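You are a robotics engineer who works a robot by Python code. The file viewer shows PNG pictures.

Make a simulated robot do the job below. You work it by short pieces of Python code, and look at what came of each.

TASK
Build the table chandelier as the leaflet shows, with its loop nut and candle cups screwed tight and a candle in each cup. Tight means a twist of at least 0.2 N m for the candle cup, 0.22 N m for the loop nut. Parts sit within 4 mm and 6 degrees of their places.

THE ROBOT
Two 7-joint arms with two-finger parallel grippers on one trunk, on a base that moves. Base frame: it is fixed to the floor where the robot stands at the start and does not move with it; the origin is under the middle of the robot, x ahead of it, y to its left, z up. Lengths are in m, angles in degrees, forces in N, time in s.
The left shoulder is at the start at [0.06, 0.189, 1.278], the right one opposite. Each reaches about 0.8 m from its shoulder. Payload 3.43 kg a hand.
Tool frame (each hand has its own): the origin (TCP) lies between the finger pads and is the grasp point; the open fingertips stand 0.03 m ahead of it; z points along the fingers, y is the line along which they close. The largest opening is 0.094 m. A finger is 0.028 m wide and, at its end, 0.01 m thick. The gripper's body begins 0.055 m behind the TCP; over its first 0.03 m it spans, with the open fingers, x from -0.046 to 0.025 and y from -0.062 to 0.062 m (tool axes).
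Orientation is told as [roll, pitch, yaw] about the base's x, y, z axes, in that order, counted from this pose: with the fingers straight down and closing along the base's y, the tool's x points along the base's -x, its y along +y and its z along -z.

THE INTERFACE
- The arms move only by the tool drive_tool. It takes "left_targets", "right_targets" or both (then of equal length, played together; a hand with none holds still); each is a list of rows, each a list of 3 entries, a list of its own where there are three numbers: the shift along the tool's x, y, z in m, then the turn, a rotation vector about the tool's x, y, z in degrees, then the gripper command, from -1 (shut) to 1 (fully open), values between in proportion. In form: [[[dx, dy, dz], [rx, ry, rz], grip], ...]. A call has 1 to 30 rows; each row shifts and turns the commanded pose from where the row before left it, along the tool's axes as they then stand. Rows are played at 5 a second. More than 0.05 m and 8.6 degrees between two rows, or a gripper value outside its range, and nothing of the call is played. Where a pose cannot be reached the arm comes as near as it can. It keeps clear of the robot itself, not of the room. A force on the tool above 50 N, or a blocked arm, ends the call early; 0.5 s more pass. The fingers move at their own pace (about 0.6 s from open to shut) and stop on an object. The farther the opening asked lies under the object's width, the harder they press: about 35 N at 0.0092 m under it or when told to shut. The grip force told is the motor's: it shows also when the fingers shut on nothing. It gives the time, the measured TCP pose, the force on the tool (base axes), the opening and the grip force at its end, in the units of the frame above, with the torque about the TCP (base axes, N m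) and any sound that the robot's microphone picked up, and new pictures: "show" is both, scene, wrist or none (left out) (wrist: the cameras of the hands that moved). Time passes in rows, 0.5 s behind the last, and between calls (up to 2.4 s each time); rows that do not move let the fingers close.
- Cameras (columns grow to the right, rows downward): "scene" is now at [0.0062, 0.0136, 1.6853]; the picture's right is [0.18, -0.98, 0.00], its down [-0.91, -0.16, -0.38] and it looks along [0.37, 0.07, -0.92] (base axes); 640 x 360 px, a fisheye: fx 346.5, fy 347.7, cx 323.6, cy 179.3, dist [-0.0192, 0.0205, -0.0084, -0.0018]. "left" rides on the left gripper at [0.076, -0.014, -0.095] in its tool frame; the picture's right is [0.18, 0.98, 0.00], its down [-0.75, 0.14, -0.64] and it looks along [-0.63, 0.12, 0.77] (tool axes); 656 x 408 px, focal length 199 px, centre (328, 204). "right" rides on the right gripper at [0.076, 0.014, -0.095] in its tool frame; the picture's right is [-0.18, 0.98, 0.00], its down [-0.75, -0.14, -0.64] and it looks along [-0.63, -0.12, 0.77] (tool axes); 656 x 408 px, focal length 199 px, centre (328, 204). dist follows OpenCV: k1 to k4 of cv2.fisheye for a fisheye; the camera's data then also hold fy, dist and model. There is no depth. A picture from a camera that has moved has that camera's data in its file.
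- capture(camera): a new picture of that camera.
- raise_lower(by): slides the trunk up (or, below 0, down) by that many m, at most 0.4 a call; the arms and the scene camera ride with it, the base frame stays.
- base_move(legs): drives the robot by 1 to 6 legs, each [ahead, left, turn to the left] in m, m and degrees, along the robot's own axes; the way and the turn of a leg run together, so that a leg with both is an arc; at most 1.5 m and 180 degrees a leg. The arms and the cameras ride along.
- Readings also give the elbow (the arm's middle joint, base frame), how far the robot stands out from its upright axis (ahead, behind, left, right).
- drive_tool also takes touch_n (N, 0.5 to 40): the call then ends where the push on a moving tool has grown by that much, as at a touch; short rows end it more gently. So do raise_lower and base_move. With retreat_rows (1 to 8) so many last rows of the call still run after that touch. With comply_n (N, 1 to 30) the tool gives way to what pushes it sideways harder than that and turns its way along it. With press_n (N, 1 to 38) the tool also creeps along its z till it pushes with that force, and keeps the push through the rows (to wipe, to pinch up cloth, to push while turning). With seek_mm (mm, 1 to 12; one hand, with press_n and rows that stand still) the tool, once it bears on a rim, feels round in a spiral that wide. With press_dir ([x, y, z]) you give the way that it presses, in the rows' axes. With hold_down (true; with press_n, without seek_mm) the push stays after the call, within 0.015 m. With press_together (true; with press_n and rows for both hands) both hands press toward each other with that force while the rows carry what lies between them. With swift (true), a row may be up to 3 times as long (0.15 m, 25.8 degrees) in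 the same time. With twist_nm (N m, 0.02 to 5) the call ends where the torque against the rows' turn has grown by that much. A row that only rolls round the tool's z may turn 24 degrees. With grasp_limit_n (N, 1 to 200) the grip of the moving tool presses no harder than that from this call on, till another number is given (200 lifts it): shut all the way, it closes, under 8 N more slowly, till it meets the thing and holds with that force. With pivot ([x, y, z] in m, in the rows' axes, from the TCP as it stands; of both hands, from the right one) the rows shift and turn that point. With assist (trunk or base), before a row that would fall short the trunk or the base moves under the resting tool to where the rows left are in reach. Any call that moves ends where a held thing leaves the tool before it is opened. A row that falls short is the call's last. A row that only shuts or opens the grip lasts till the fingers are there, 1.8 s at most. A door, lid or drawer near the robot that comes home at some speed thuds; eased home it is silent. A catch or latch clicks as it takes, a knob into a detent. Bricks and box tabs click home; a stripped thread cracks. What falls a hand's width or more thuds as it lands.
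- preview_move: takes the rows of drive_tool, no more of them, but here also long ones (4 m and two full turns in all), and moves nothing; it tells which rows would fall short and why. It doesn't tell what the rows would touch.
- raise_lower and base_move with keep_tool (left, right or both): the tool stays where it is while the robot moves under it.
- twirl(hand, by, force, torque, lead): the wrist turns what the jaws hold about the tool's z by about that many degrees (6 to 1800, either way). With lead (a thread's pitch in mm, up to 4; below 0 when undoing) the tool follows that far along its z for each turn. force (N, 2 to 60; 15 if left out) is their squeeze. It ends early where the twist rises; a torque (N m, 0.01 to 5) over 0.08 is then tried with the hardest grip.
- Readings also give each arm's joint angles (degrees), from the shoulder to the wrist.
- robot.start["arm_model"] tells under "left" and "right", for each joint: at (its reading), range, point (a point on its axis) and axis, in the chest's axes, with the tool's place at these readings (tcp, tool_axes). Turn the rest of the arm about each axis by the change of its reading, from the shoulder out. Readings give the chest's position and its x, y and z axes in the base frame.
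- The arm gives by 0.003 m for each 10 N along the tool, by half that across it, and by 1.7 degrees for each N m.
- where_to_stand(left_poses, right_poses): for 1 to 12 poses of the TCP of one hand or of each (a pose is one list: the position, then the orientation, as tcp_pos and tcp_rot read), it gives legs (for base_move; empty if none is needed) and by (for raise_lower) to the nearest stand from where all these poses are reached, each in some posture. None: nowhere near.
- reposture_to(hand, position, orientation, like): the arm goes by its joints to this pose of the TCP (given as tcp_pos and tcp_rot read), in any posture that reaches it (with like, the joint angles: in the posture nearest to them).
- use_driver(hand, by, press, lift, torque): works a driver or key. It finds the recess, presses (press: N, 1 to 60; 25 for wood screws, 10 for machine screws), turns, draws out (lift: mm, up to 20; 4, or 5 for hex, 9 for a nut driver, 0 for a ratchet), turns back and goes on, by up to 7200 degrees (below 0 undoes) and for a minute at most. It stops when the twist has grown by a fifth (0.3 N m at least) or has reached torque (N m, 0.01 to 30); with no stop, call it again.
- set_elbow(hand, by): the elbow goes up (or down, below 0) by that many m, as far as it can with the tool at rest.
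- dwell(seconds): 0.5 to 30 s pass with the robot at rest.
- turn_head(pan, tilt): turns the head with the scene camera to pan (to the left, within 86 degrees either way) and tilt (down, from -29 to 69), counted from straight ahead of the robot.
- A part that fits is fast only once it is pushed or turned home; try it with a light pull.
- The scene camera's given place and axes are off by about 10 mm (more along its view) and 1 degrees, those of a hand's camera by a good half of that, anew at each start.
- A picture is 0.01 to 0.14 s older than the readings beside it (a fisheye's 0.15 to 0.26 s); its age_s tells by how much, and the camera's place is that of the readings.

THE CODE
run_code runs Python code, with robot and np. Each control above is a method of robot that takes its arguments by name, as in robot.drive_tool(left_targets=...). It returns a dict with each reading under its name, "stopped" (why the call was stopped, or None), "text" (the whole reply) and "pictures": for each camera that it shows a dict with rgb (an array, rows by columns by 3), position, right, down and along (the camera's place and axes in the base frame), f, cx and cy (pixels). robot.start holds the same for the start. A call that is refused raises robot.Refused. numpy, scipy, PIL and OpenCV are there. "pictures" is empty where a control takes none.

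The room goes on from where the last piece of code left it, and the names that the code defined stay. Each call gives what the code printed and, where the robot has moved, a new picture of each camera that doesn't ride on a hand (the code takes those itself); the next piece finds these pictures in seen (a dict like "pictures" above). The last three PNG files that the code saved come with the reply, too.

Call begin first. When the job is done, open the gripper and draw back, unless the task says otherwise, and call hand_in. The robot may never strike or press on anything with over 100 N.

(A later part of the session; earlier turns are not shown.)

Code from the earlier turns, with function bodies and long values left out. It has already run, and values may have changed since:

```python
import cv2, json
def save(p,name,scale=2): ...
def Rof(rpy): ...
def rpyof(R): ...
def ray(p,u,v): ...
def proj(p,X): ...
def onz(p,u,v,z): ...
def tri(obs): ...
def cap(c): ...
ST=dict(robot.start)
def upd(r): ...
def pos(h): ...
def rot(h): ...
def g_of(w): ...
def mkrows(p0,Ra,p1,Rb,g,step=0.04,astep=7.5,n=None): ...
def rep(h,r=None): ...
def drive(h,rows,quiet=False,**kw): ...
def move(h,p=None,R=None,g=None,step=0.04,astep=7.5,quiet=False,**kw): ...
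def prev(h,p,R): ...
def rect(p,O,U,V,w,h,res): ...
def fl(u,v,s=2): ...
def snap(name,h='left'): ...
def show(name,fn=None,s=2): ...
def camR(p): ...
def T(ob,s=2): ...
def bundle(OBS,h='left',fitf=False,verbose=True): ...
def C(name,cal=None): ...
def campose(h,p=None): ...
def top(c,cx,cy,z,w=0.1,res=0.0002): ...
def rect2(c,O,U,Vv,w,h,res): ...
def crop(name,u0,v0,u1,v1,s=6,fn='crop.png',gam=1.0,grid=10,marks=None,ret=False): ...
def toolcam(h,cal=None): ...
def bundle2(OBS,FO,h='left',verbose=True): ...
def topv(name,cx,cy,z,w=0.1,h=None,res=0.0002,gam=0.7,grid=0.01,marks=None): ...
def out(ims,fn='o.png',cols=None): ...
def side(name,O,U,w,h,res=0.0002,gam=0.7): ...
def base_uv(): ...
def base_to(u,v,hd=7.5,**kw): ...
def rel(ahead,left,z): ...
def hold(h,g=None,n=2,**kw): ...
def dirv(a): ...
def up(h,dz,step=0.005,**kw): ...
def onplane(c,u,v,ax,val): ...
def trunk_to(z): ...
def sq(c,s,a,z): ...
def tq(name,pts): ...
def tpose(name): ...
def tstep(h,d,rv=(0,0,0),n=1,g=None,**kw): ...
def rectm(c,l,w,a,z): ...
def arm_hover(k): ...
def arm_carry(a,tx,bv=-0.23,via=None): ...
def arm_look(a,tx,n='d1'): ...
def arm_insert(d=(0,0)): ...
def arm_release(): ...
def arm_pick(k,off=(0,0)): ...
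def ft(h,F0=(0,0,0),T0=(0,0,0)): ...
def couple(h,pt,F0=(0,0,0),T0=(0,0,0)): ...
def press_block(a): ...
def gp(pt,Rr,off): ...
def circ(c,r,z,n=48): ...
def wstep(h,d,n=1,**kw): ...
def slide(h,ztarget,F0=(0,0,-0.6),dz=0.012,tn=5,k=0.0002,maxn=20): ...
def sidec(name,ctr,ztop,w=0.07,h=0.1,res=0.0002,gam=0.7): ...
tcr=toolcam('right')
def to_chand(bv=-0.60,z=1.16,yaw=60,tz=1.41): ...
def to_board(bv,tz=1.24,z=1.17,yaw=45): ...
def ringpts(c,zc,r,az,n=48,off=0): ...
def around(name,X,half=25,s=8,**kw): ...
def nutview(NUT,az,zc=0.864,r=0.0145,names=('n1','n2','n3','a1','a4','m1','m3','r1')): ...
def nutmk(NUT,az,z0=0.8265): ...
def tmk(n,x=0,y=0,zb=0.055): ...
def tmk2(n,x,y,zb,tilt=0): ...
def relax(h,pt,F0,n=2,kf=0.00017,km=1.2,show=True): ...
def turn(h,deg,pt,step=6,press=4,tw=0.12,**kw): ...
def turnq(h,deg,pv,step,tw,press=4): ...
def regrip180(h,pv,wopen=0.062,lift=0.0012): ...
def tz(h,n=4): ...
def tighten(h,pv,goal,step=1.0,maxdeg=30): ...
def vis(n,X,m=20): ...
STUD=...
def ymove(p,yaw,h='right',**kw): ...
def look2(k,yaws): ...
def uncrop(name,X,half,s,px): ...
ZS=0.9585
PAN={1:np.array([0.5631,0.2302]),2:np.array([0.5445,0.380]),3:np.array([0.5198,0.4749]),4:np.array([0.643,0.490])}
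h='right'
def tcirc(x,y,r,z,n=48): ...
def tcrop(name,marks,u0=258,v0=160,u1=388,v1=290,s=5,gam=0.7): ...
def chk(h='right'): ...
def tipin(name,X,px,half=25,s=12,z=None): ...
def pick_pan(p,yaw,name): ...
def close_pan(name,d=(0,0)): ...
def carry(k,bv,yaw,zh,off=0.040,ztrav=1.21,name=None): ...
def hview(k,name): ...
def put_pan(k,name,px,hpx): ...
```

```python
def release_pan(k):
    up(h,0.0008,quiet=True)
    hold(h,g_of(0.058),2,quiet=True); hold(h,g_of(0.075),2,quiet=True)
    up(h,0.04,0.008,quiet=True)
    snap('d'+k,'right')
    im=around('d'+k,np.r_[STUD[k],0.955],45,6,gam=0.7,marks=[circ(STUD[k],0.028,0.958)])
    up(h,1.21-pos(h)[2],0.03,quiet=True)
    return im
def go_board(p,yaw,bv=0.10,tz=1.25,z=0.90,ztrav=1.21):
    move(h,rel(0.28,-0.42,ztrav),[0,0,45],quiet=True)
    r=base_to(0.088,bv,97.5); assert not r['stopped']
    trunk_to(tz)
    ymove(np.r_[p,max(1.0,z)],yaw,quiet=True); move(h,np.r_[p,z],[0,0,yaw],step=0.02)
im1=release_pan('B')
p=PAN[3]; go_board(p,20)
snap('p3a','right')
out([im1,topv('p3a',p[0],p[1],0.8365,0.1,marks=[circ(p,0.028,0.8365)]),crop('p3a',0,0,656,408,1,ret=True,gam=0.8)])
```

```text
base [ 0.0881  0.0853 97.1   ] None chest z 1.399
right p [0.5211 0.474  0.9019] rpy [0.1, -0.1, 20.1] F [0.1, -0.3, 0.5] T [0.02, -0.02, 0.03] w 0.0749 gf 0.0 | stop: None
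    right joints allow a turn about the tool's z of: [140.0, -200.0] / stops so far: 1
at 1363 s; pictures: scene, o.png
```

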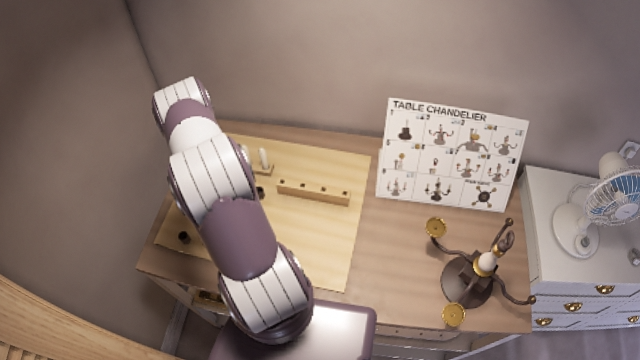

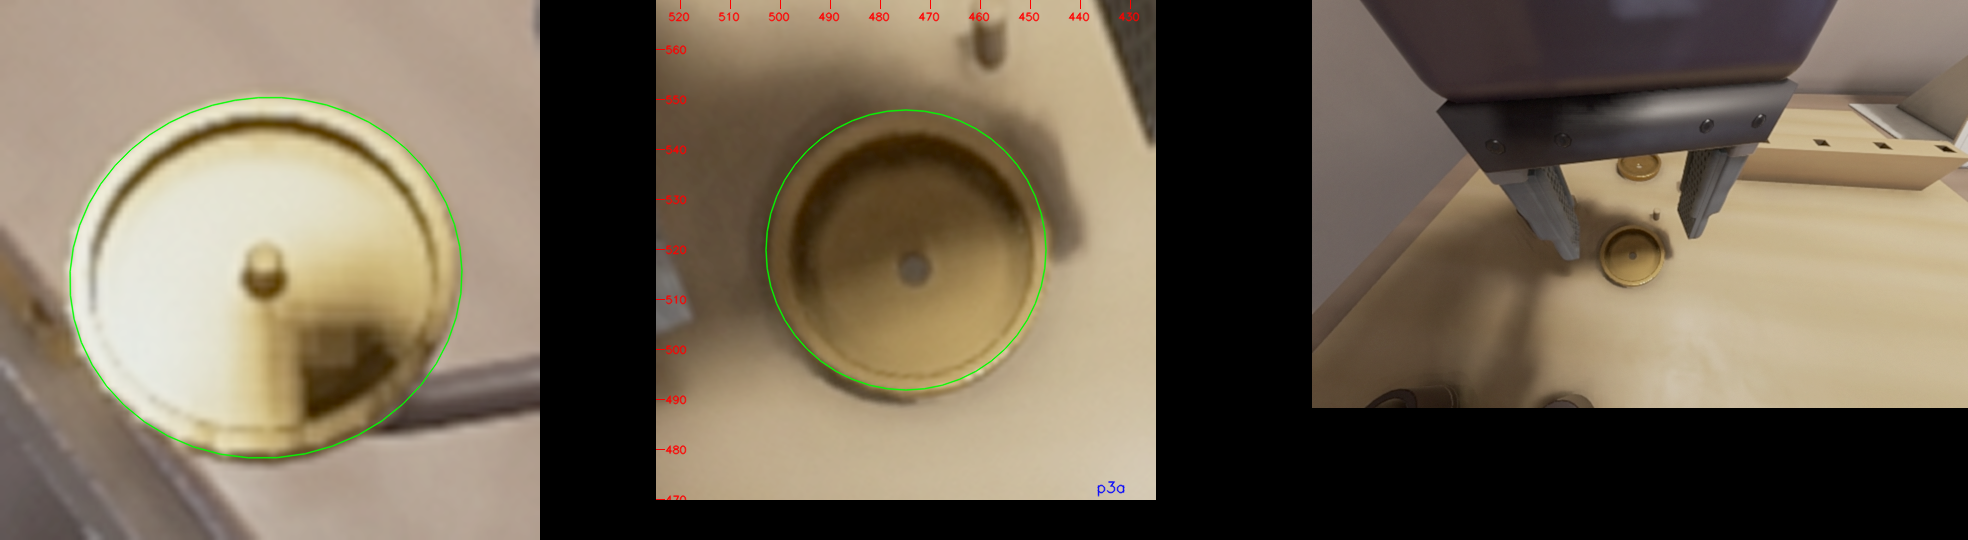

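```python
out([pick_pan(np.array([0.5190,0.4742]),20,'p3')])
```

```text
touch [0.518  0.477  0.8581] True
at 1367 s; pictures: scene, o.png
```

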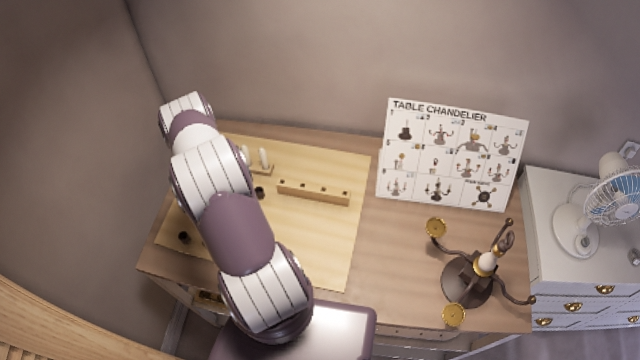

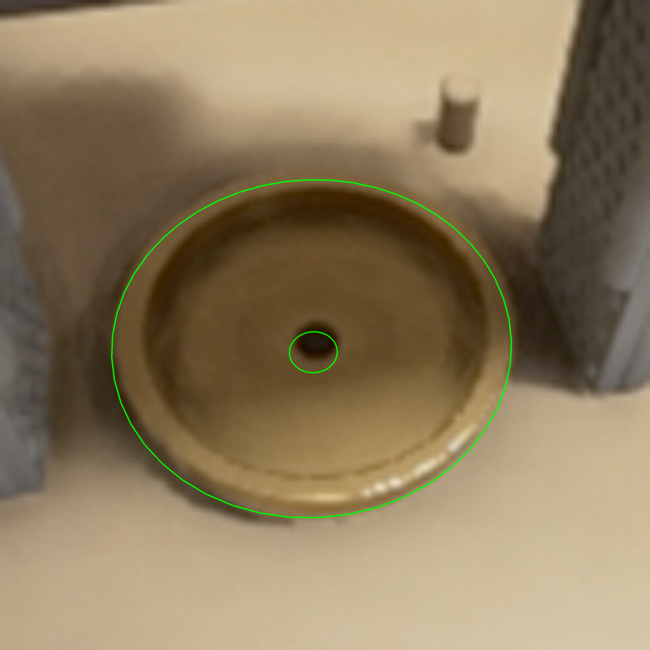

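```python
sc=seen['scene']
def sray(p,u,v):
    K=np.array([[p['f'],0,p['cx']],[0,p.get('fy',p['f']),p['cy']],[0,0,1.]]); x,y=cv2.fisheye.undistortPoints(np.array([[[u,v]]],float),K,np.array(p['dist'],float))[0,0]
    d=np.array(p['right'])*x+np.array(p['down'])*y+np.array(p['along']); return np.array(p['position']),d/np.linalg.norm(d)
for (u,v,z) in [(377,196,0.82),(505,212,0.82),(388,98,1.03),(529,121,1.03),(388,98,1.06),(529,121,1.06),(509,222,0.955),(436,227,0.955)]:
    o,d=sray(sc,u,v); print((u,v),o+d*(z-o[2])/d[2])
out([close_pan('p3',(-0.0015,-0.0004))])
```

```text
(377, 196) [0.723 0.073 0.82 ]
(505, 212) [ 0.7816 -0.3367  0.82  ]
(388, 98) [0.9134 0.1057 1.03  ]
(529, 121) [ 0.9827 -0.3357  1.03  ]
(388, 98) [0.8786 0.1038 1.06  ]
(529, 121) [ 0.9446 -0.3171  1.06  ]
(509, 222) [ 0.6563 -0.2857  0.955 ]
(436, 227) [ 0.5898 -0.0871  0.955 ]
right p [0.5209 0.4758 0.859 ] rpy [0.0, 0.0, 20.1] F [0.3, 0.0, 0.3] T [0.02, -0.03, 0.02] w 0.0533 gf 35.6 | stop: None
right p [0.5205 0.4744 0.8717] rpy [0.1, 0.0, 20.1] F [-0.4, -0.3, -0.7] T [0.02, -0.02, 0.0] w 0.0533 gf 34.9 | stop: None
grip 0.0533 35.8 [0.5203 0.4737 0.9008] [0.0, 0.0, 20.1]
at 1374 s; pictures: scene, o.png
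```

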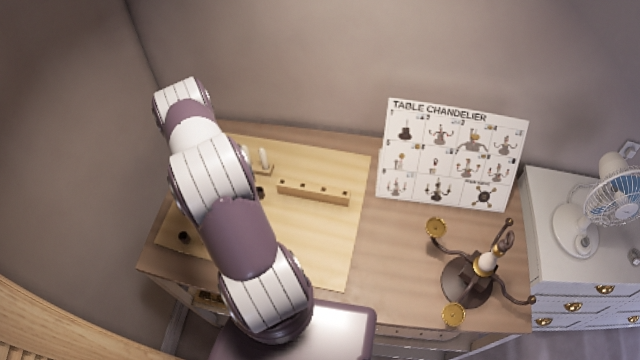

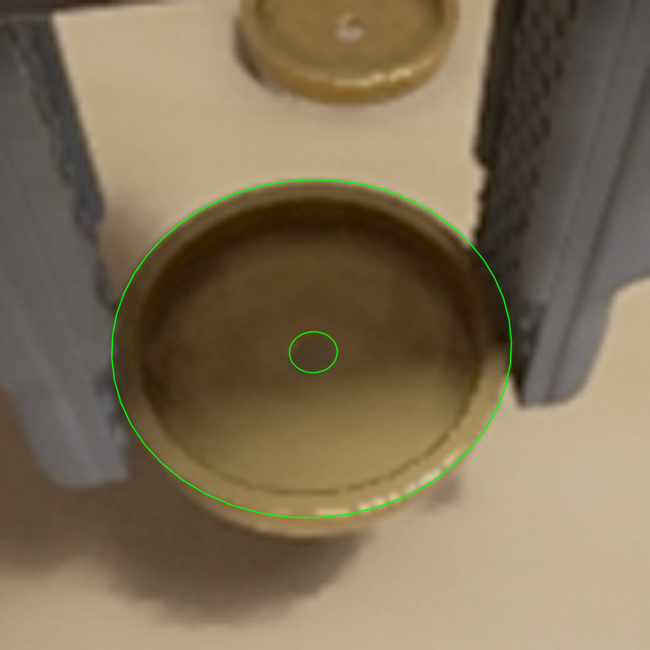

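```python
carry('D',-0.60,66,0.997); hview('D','hD')
```

```text
grip 0.0533 35.0 [0.5177 0.4765 1.0308] [0.0, 0.0, 20.1]
grip 0.0534 34.0 [0.435  0.4532 1.2109] [-0.2, 0.0, 44.9]
base [ 0.0859 -0.5947 97.    ] None chest z 1.399
grip 0.0534 34.9 [ 0.5215 -0.2266  1.2105] [0.0, -0.1, 44.5]
grip 0.0534 34.4 [ 0.6824 -0.254   1.0382] [-0.2, 0.1, 66.4]
right p [ 0.68   -0.2569  0.9973] rpy [0.1, 0.1, 65.9] F [-0.3, 0.7, -0.1] T [0.01, 0.01, 0.03] w 0.0534 gf 34.9 | stop: None
    right joints allow a turn about the tool's z of: [200.0, -140.0] / stops so far: 1
[61.5, 57.7, 33.0, 69.8, 0.1, 19.4, -30.7] [0.5788, -0.3258, 1.4466] [0.1603, -0.578, 1.3991]
at 1391 s; pictures: scene, o.png
```

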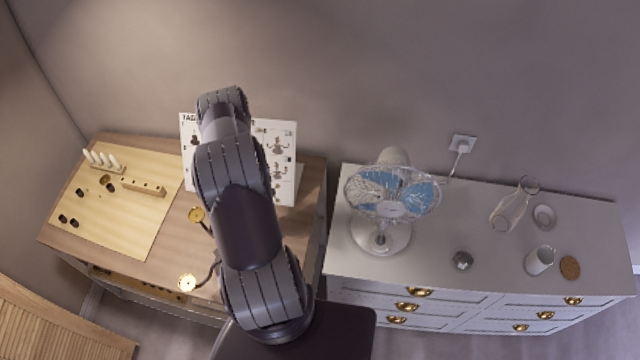

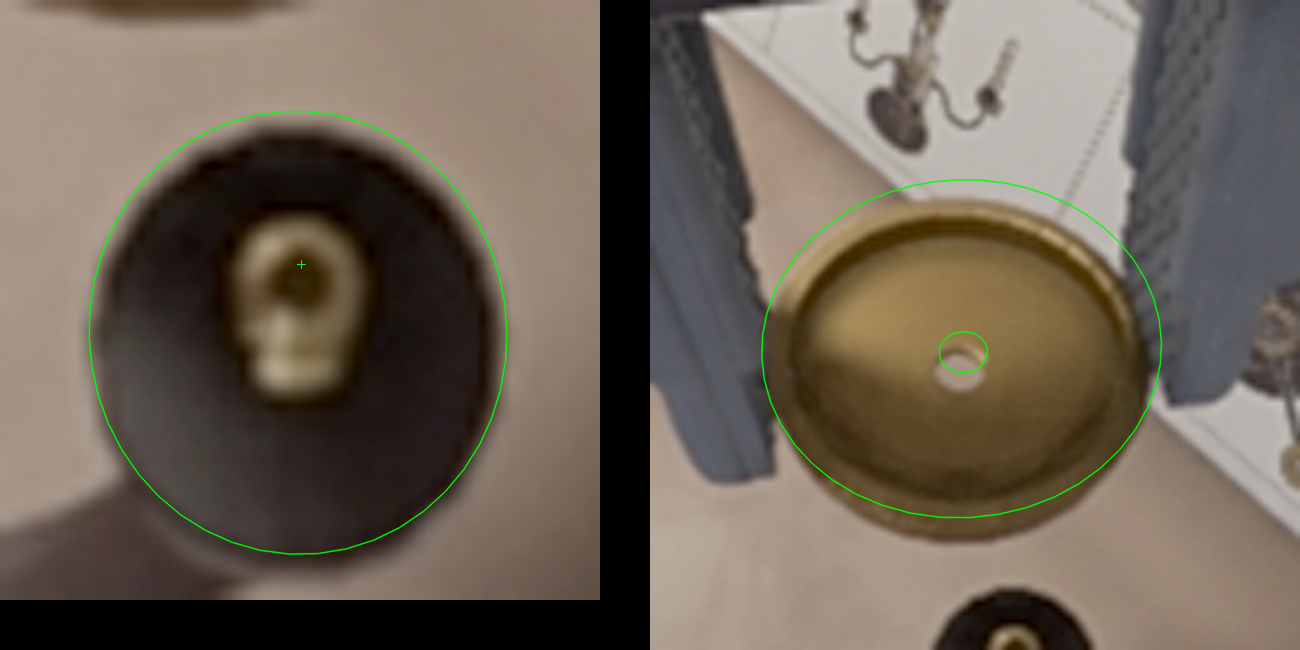

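```python
out([tcrop('p3d',[],s=5),tcrop('hD',[],s=5),tcrop('hD',[tcirc(0.0005,0,0.028,0.0275),tcirc(0.0005,0,0.0035,0.0335),tcirc(0.0005,0,0.024,0.0275)]),tcrop('hD',[tcirc(0.0035,0,0.028,0.0225),tcirc(0.0035,0,0.0035,0.0285),tcirc(0.0035,0,0.024,0.0225)])],cols=2)
```

```text
at 1391 s; pictures: o.png
```

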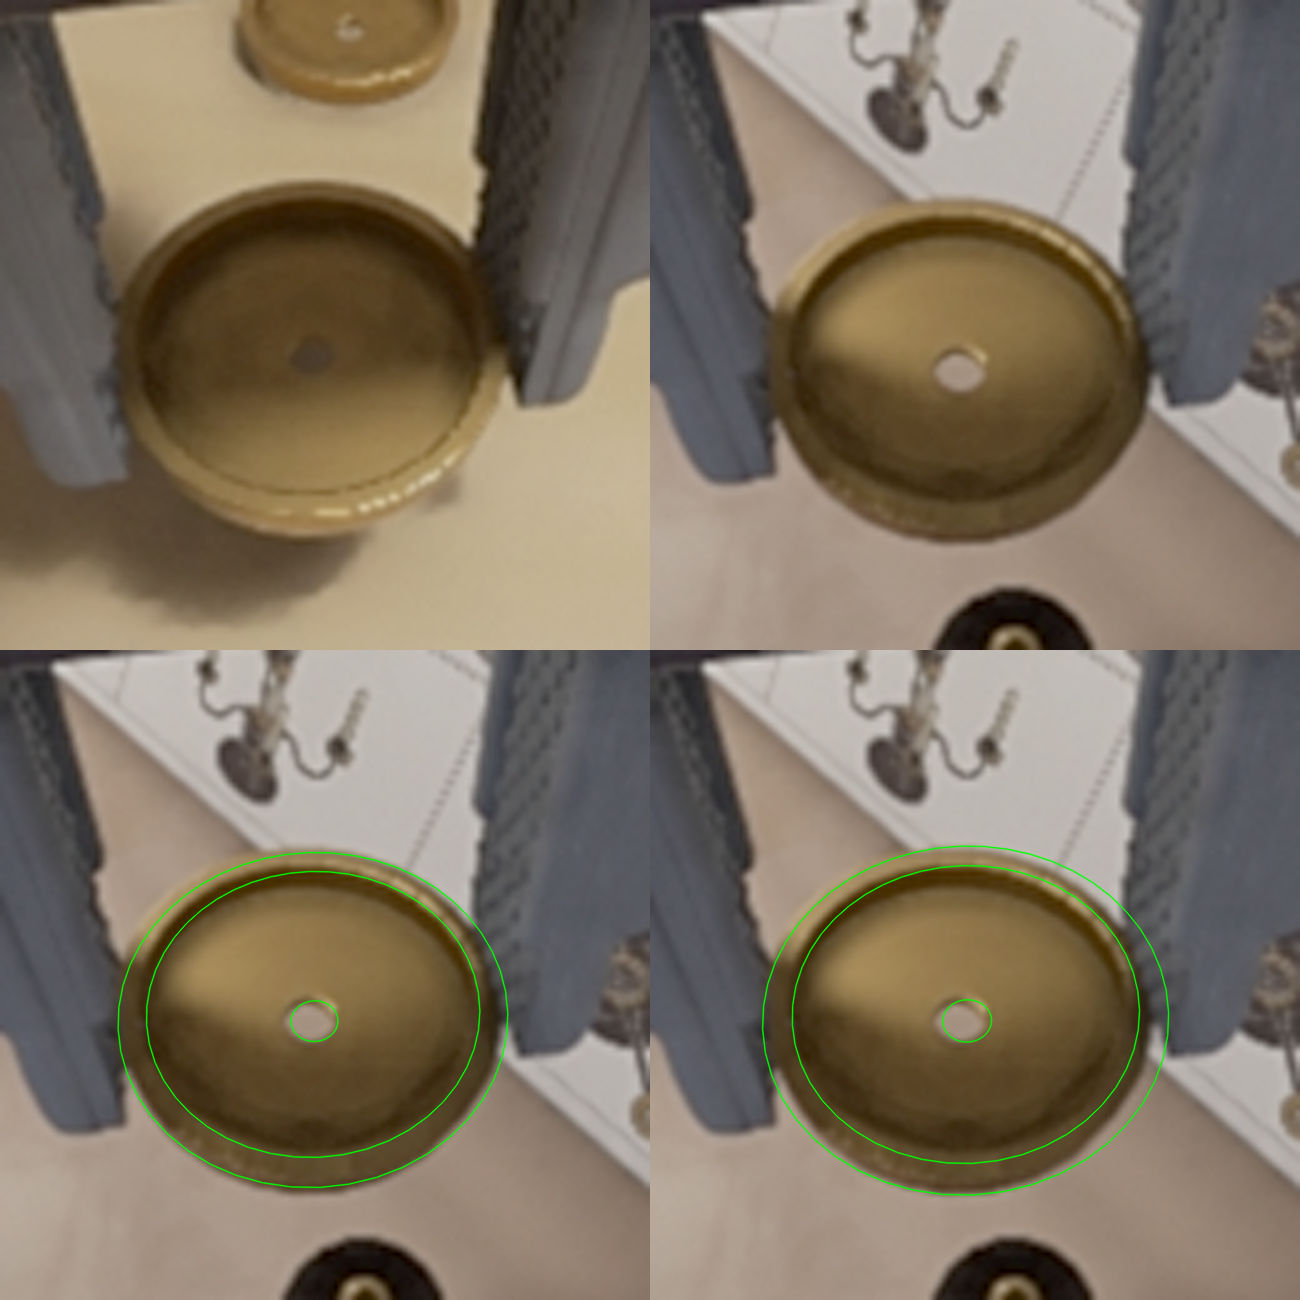

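```python
a,Xw=tipin('hD',np.r_[STUD['D'],0.953],(300,278))
hole=onplane(tcr,258+(310+.5)/5,160+(368+.5)/5,2,0.0325); print(hole)
tstep(h,[0,0,-0.003],quiet=True)
tstep(h,[a[0]-hole[0],a[1]-hole[1],0],n=6,quiet=True)
r=up(h,-0.024,0.002,touch_n=3,quiet=True); hold(h,n=3,quiet=True); rep(h)
snap('hD4','right'); out([tcrop('hD4',[])])
```

```text
tip world [ 0.6631 -0.2936  0.9585] tool [ 0.0395 -0.0002  0.0393]
[0.0006 0.0006 0.0325]
right p [ 0.6636 -0.2933  0.9858] rpy [0.0, 0.0, 65.9] F [1.0, -0.1, 1.9] T [-0.01, -0.1, 0.0] w 0.0534 gf 34.5 | stop: None
at 1396 s; pictures: scene, o.png
```

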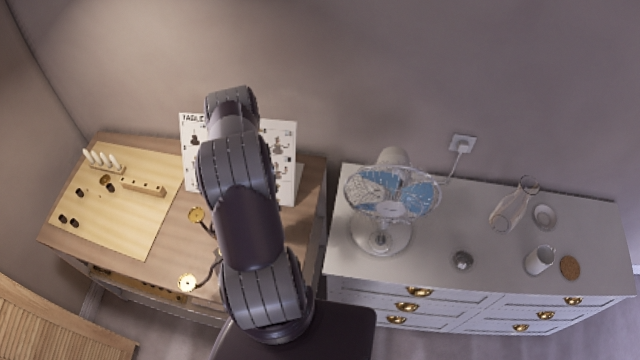

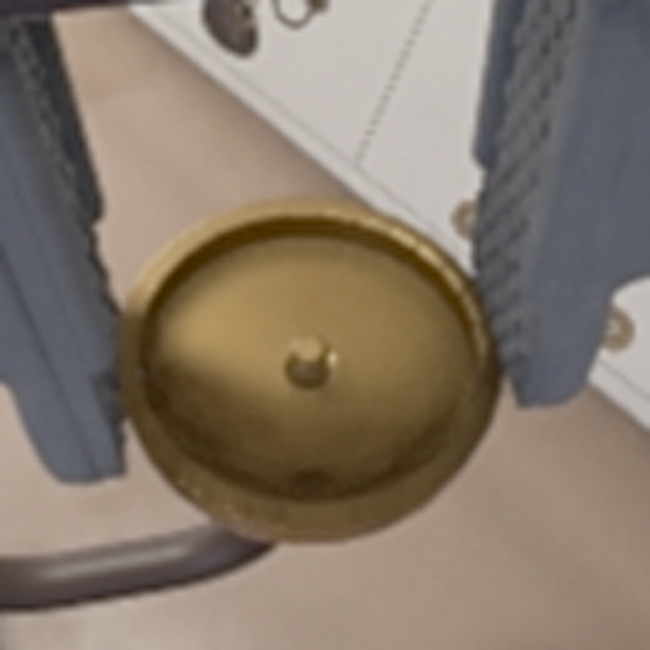

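```python
up(h,-0.001,0.001,quiet=True); hold(h,n=4,quiet=True); print(pos(h),ST['right_contact_force'],ST['right_ft_torque'])
im1=release_pan('D')
p=PAN[4]; go_board(p,7.5,bv=0.12,z=1.0)
snap('p4a','right')
out([im1,topv('p4a',p[0],p[1],0.8365,0.1,marks=[circ(p,0.028,0.8365)]),crop('p4a',0,0,656,408,1,ret=True,gam=0.8)])
```

```text
[ 0.6632 -0.2928  0.9868] [0.0, 0.6, 3.1] [0.02, -0.07, 0.03]
base [ 0.0877  0.1143 97.1   ] None chest z 1.399
right p [0.6432 0.4908 0.9999] rpy [0.1, 0.1, 7.3] F [0.0, -0.3, 0.3] T [0.01, -0.01, 0.0] w 0.0752 gf 0.1 | stop: None
    right joints allow a turn about the tool's z of: [140.0, -200.0] / stops so far: 1
at 1415 s; pictures: scene, o.png
```

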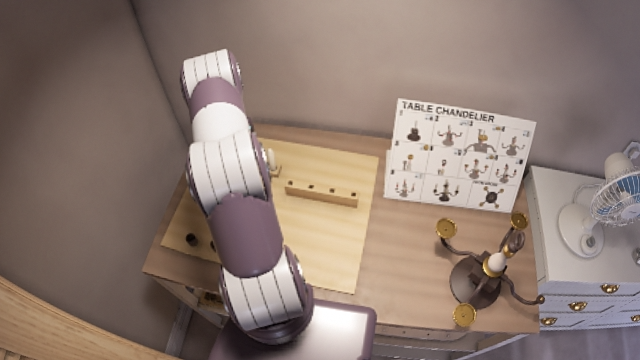

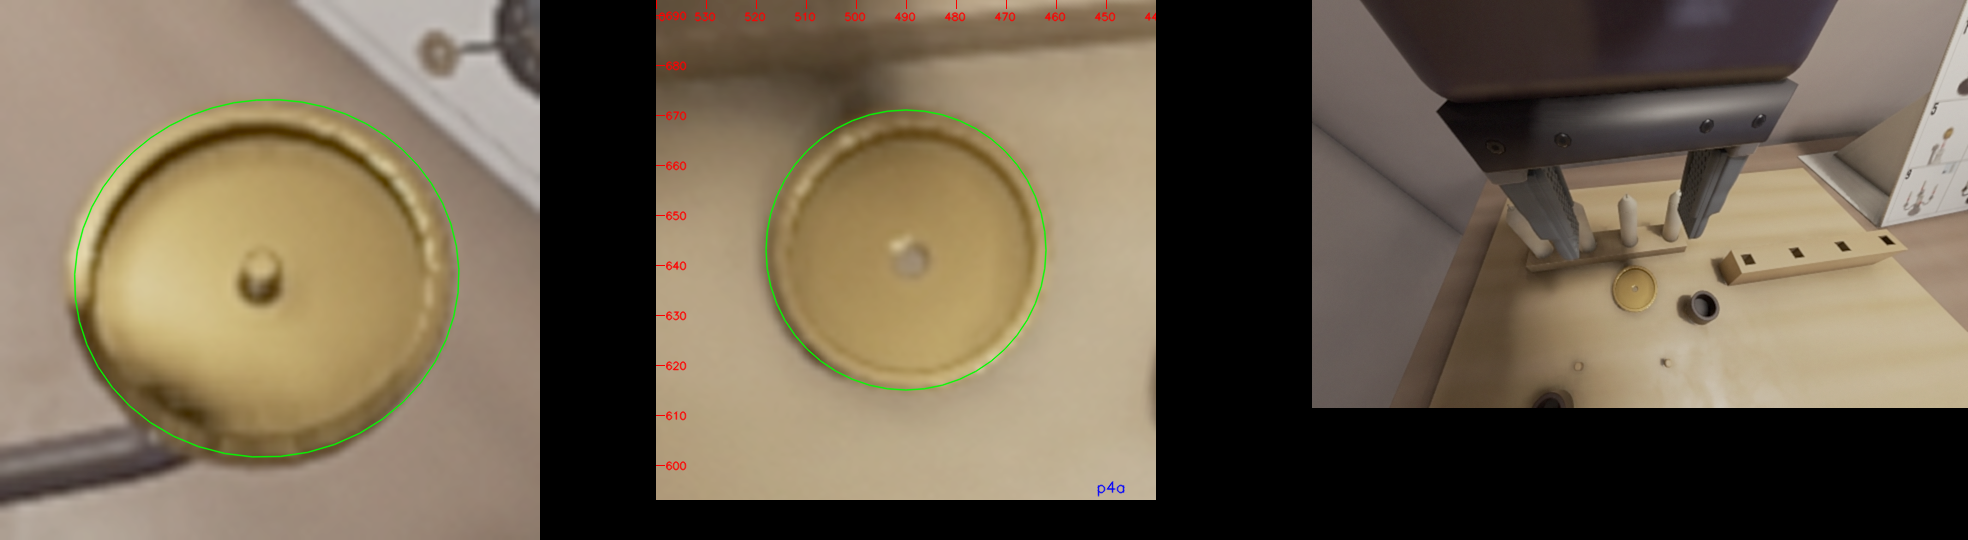

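```python
p=np.array([0.6428,0.4898])-0.004*dirv(4.5)
move(h,np.r_[p,0.93],[0,0,4.5],g=g_of(0.070),step=0.015)
snap('p4b','right')
CAND=[np.array(a) for a in [(0.709,0.4369),(0.7056,0.4954),(0.699,0.5516),(0.6955,0.6096)]]
out([crop('p4b',178,104,478,304,3,ret=True,gam=0.8,marks=[circ(c,0.0105,0.845) for c in CAND]+[circ(PAN[4],0.028,0.8365)])])
```

```text
right p [0.6388 0.4897 0.9299] rpy [-0.1, -0.1, 5.0] F [-0.4, -0.5, -0.7] T [-0.02, 0.02, 0.0] w 0.0704 gf 0.0 | stop: None
    right joints allow a turn about the tool's z of: [140.0, -200.0] / stops so far: 1
at 1417 s; pictures: scene, o.png
```

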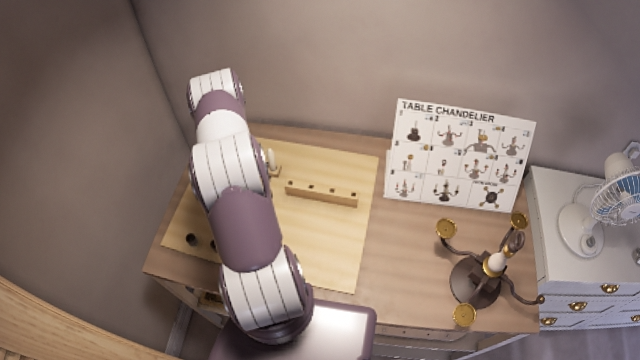

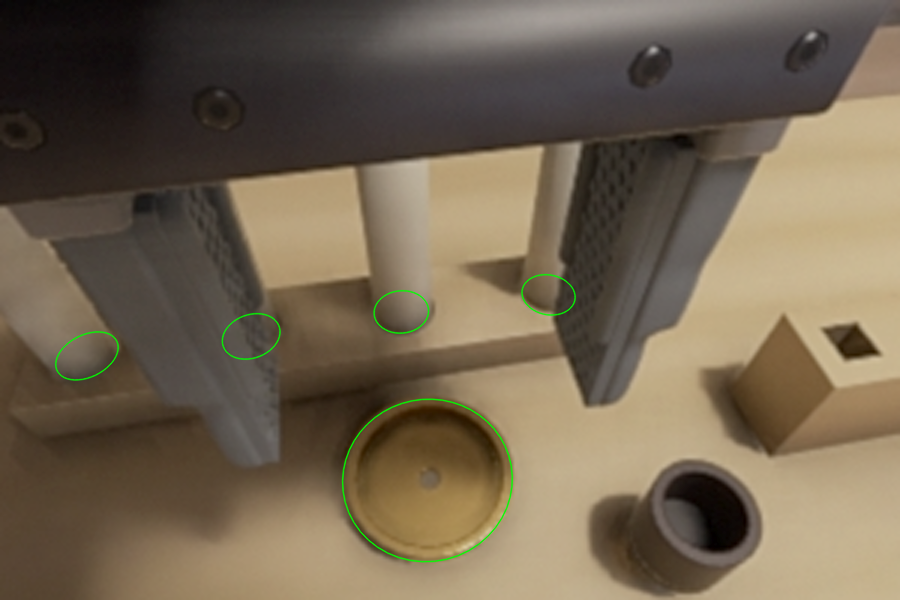

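```python
r=up(h,0.868-pos(h)[2],0.003,touch_n=3); hold(h,n=4)
assert not r['stopped']
out([pick_pan(p,4.5,'p4')])
```

```text
right p [0.6383 0.488  0.8713] rpy [-0.1, -0.1, 5.0] F [0.2, 0.7, -0.7] T [0.01, 0.01, 0.0] w 0.0704 gf 0.1 | stop: None
    right joints allow a turn about the tool's z of: [140.0, -200.0] / stops so far: 1
right p [0.6383 0.488  0.8715] rpy [-0.1, -0.2, 5.0] F [0.0, 0.5, 0.0] T [0.0, -0.01, 0.01] w 0.0704 gf 0.1 | stop: None
    right joints allow a turn about the tool's z of: [140.0, -200.0] / stops so far: 1
touch [0.6397 0.4905 0.8581] True
at 1426 s; pictures: scene, o.png
```

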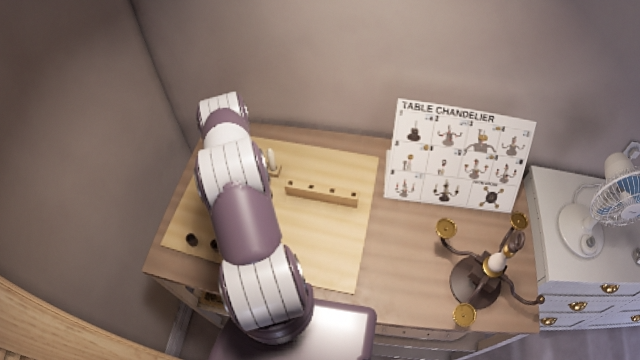

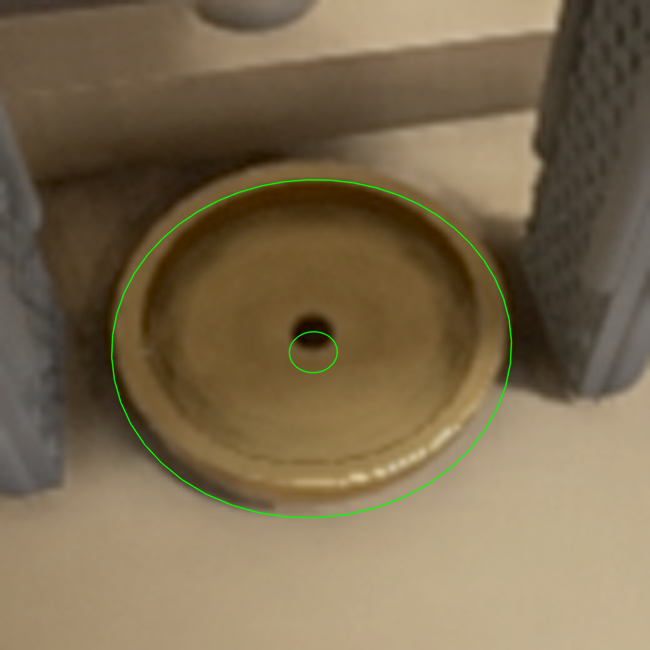

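```python
im=close_pan('p4',(-0.0012,0))
wstep(h,[-0.02,0,0.06],n=6,quiet=True); chk()
snap('p4e','right')
out([im,tcrop('p4e',[tcirc(0,0,0.028,0.0225),tcirc(0,0,0.0035,0.029)])])
```

```text
right p [0.6402 0.4905 0.859 ] rpy [-0.1, 0.1, 4.4] F [0.1, 0.6, 0.0] T [0.0, 0.02, -0.01] w 0.0544 gf 35.5 | stop: None
right p [0.6391 0.4894 0.8701] rpy [-0.1, 0.1, 4.4] F [0.1, -0.2, -0.5] T [0.02, 0.01, 0.01] w 0.0544 gf 34.9 | stop: None
grip 0.0544 35.1 [0.6401 0.4893 0.8999] [-0.1, 0.1, 4.4]
grip 0.0544 34.9 [0.6201 0.4887 0.9614] [-0.1, 0.1, 4.4]
at 1436 s; pictures: scene, o.png
```

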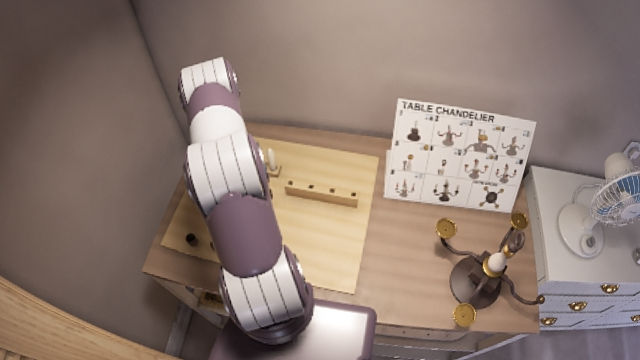

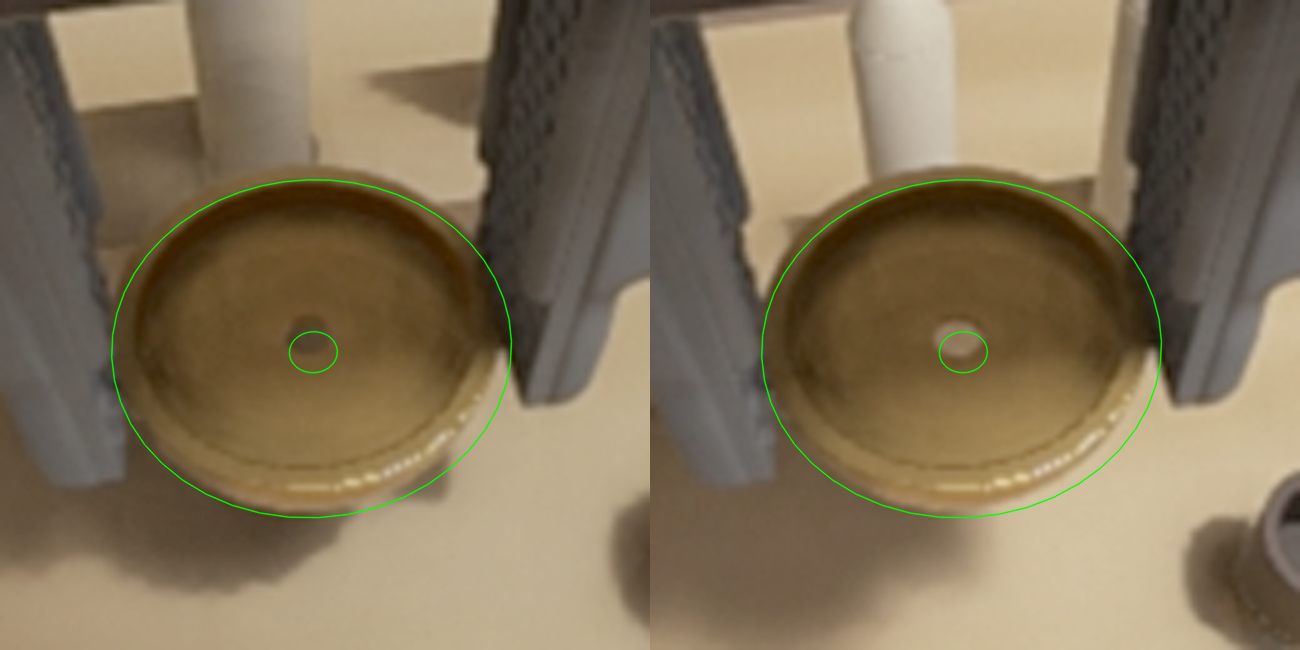

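```python
carry('C',-0.78,-24,0.999); hview('C','hC')
```

```text
grip 0.0544 34.7 [0.6196 0.4906 1.029 ] [-0.1, 0.1, 4.4]
grip 0.0544 34.9 [0.4277 0.4793 1.21  ] [0.0, 0.1, 44.8]
base [ 0.093  -0.7884 97.6   ] None chest z 1.3965
grip 0.0544 34.8 [ 0.547  -0.4121  1.2104] [-0.1, 0.1, 45.7]
grip 0.0544 34.6 [ 0.4936 -0.3872  1.0392] [-0.1, 0.1, -24.4]
right p [ 0.4926 -0.3865  0.9984] rpy [0.0, -0.2, -23.9] F [-0.4, 0.0, -0.1] T [-0.02, 0.0, 0.0] w 0.0544 gf 34.8 | stop: None
    right joints allow a turn about the tool's z of: [240.0, -360.0] / stops so far: 1
[29.2, 45.0, 46.0, 85.6, -2.9, 3.3, 95.2] [0.4721, -0.4328, 1.4703] [0.1951, -0.769, 1.3969]
at 1456 s; pictures: scene, o.png
```

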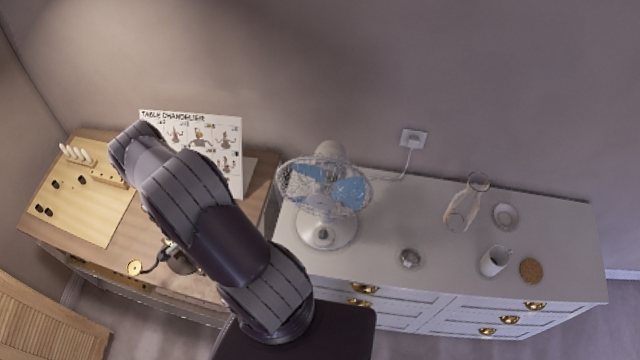

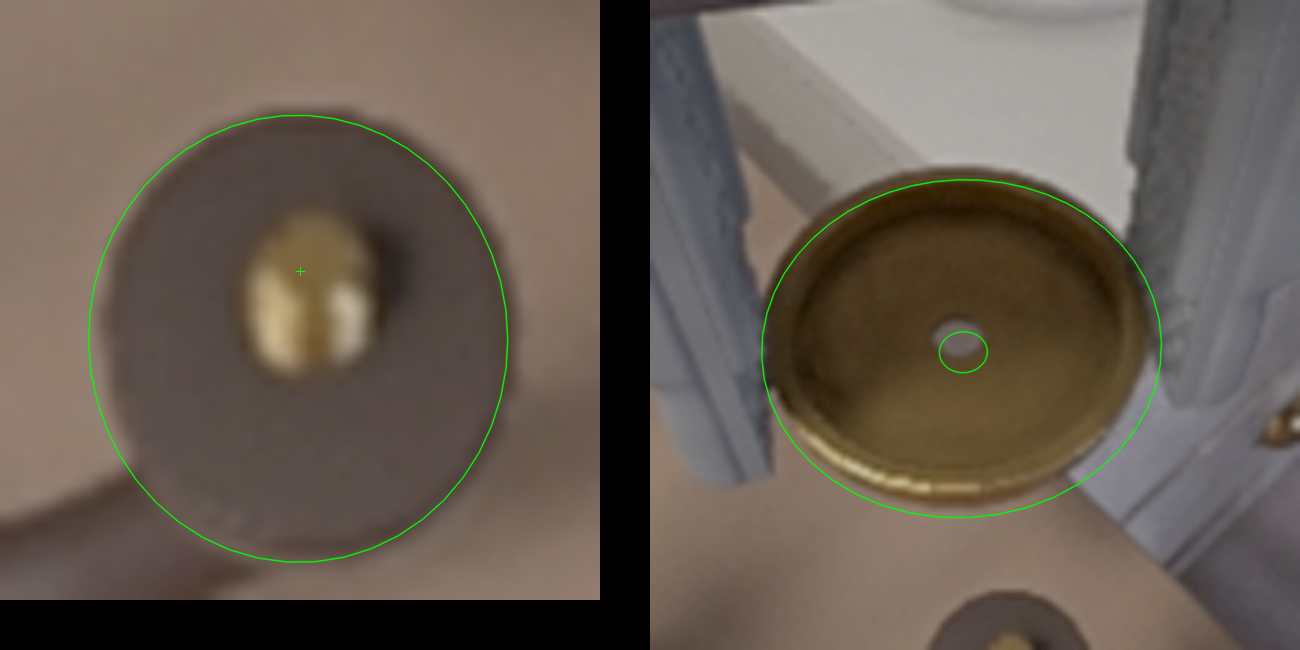

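```python
put_pan('C','hC',(312,265),(308,337))
```

```text
tip world [ 0.4563 -0.3709  0.9585] tool [0.0398 0.0005 0.0399]
[-0.0032  0.0002  0.03  ]
right p [ 0.4524 -0.3682  0.9827] rpy [0.0, -0.3, -23.8] F [0.2, 1.0, -0.6] T [0.02, 0.01, 0.0] w 0.0544 gf 35.1 | stop: None
[ 0.4531 -0.3691  0.9809] [0.3, 0.3, 2.2] [0.0, 0.01, 0.0]
[ 0.4532 -0.3692  0.9807] [-0.5, 0.8, 3.4] [-0.05, 0.06, -0.02]
at 1464 s; pictures: scene, o.png
```

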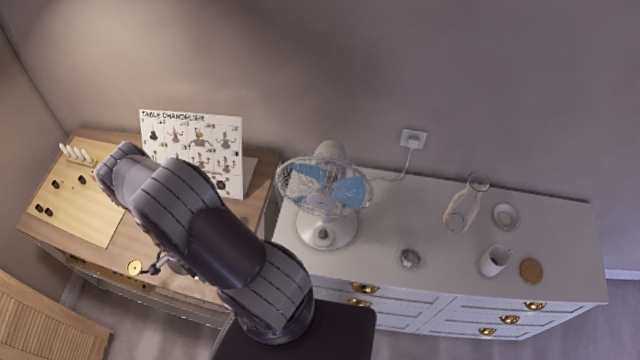

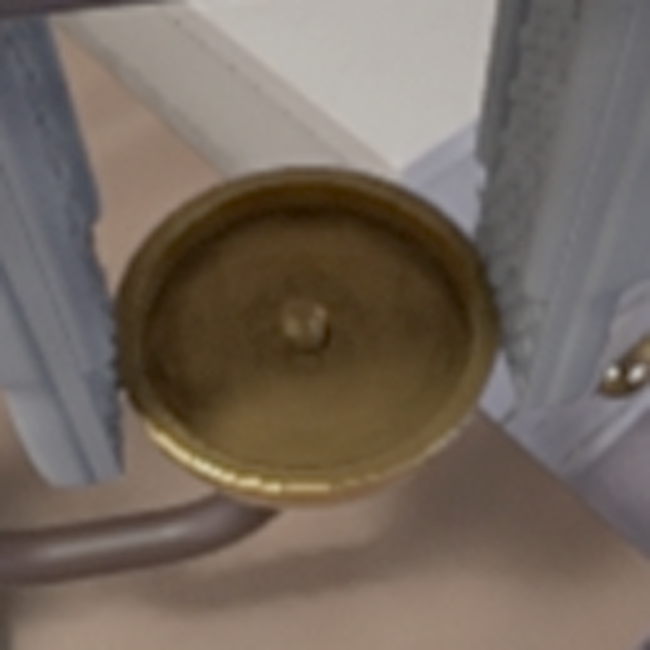

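```python
im1=release_pan('C')
CUP={1:np.array([0.6116,0.4146]),2:np.array([0.5381,0.5632]),3:np.array([0.4111,0.488]),4:np.array([0.4007,0.5676])}
p=CUP[1]; go_board(p-0.02*dirv(20),20,bv=0.10,z=0.92)
snap('k1a','right')
out([im1,topv('k1a',p[0],p[1],0.862,0.08,res=0.00015,marks=[circ(p,0.015,0.862)]),sidec('k1a',p,0.875,0.07,0.07,0.00013)])
```

```text
base [ 0.0728  0.0874 98.5   ] None chest z 1.3976
right p [0.5924 0.4075 0.9196] rpy [0.0, -0.1, 20.1] F [0.6, 0.0, 0.2] T [-0.01, 0.03, 0.0] w 0.0755 gf 0.1 | stop: None
    right joints allow a turn about the tool's z of: [150.0, -180.0] / stops so far: 1
k1a elev 61.0
at 1484 s; pictures: scene, o.png
```

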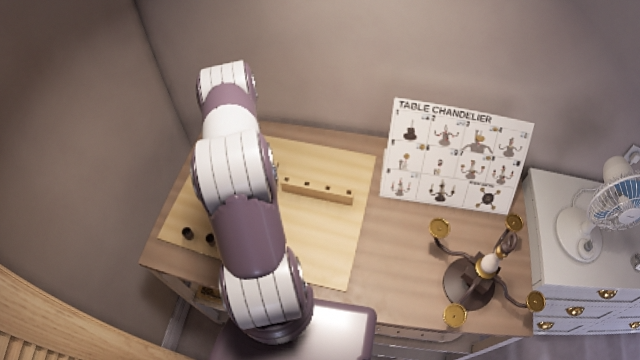

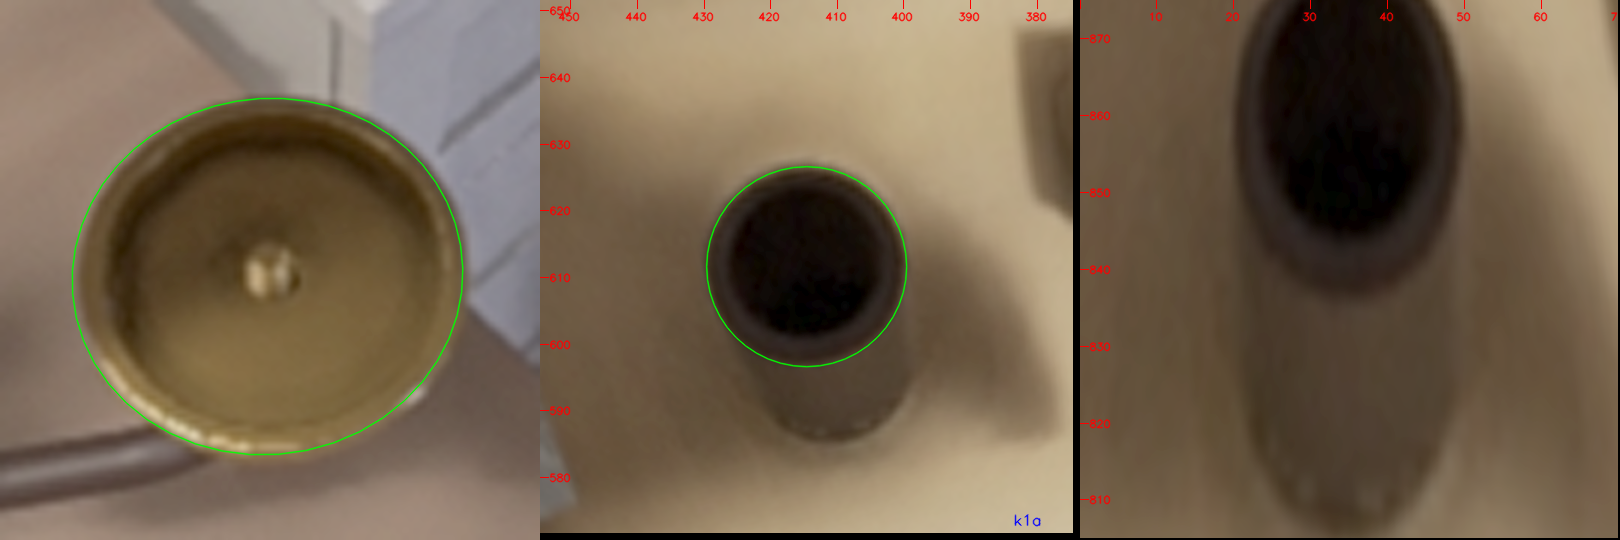

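```python
out([sidec('p2a',CUP[3],0.88,0.06,0.07,0.00015),sidec('p2d',CUP[1],0.88,0.06,0.07,0.00015),sidec('p1a',CUP[1],0.88,0.06,0.07,0.00015),sidec('p1d',CUP[3],0.88,0.06,0.07,0.00015)])
```

```text
p2a elev 41.0
p2d elev 45.0
p1a elev 35.0
p1d elev 26.0
at 1484 s; pictures: o.png
```

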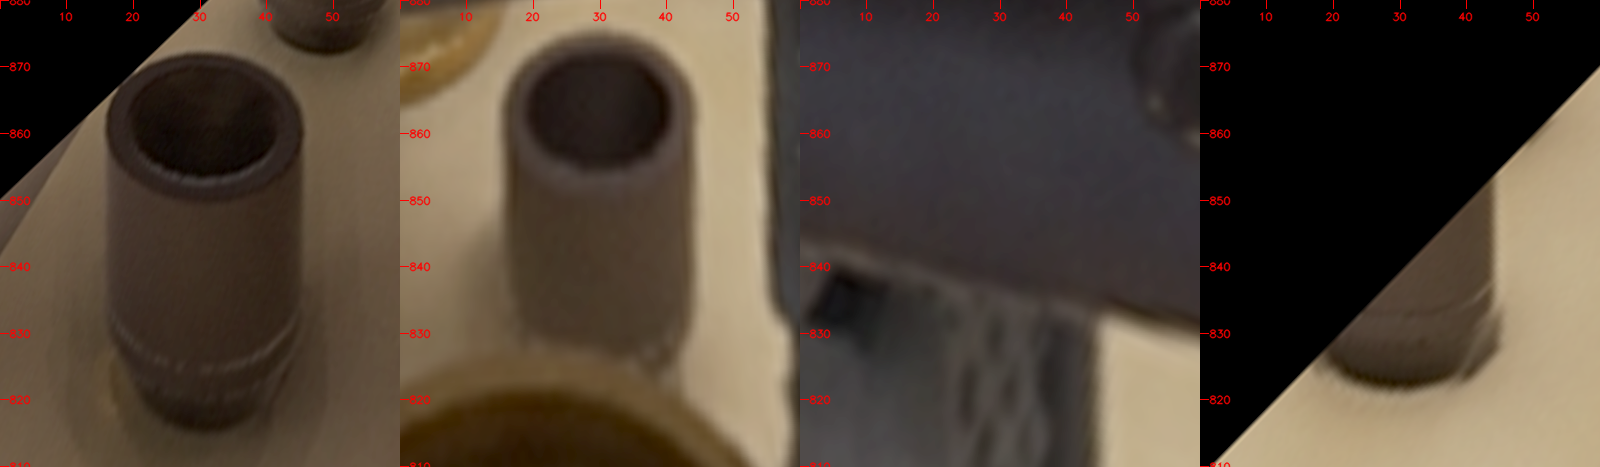

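```python
def cupmarks(x=0,y=0,zt=0.008): return [tcirc(x,y,0.0146,zt),tcirc(x,y,0.011,zt),tcirc(x,y,0.0146,zt+0.026)[[i%48 for i in range(-12,13)]]]
def cview(name,x=0,y=0,zt=0.008): return tcrop(name,cupmarks(x,y,zt),280,155,370,255,7,0.6)
def at_cup(p,yaw,name):
    move(h,np.r_[p,0.905],[0,0,yaw],g=g_of(0.05),step=0.012,quiet=True)
    r=up(h,0.870-pos(h)[2],0.004,touch_n=4,quiet=True); hold(h,n=2,quiet=True); rep(h); assert not r['stopped']
    snap(name+'c','right'); return cview(name+'c',zt=pos(h)[2]-0.862)
out([at_cup(np.array([0.6118,0.4146]),20,'k1')])
```

```text
right p [0.6137 0.4159 0.8694] rpy [0.1, 0.1, 19.6] F [0.4, -0.2, -0.7] T [0.0, -0.01, 0.0] w 0.0504 gf 0.0 | stop: None
at 1488 s; pictures: scene, o.png
```

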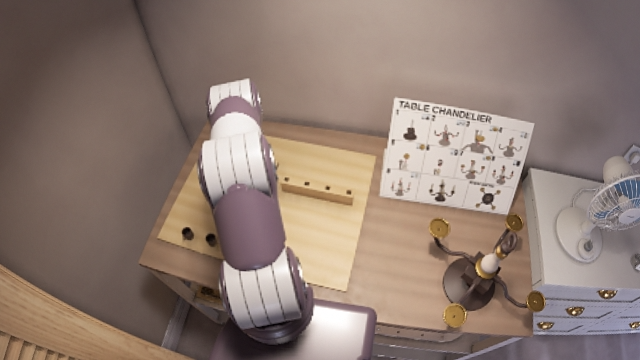

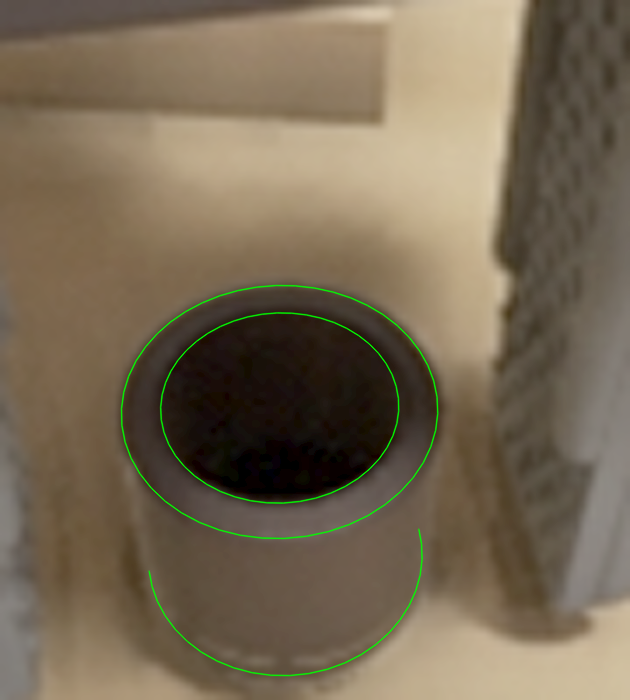

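```python
def close_cup(name,d=(0,0)):
    if np.hypot(*d)>0: tstep(h,[d[0],d[1],0],quiet=True)
    hold(h,g_of(0.035),2,quiet=True)
    hold(h,-1,4,quiet=True); hold(h,n=3,quiet=True); rep(h); z0=pos(h)[2]
    up(h,0.014,0.002,quiet=True); rep(h)
    up(h,0.03,0.006,quiet=True); chk()
    snap(name+'d','right')
    return cview(name+'d',zt=z0-0.862)
im=close_cup('k1')
out([im,crop('k1d',178,104,478,404,2,ret=True,gam=0.7)])
```

```text
right p [0.6143 0.4156 0.8692] rpy [0.1, 0.2, 19.6] F [-0.7, -0.1, -0.1] T [-0.04, 0.03, 0.0] w 0.029 gf 35.3 | stop: None
right p [0.6134 0.4158 0.883 ] rpy [0.1, 0.1, 19.6] F [-0.7, 0.0, -0.8] T [0.01, -0.01, 0.02] w 0.0303 gf 0.8 | stop: None
grip 0.0292 34.8 [0.6127 0.4169 0.9131] [0.1, 0.2, 19.6]
at 1495 s; pictures: scene, o.png
```

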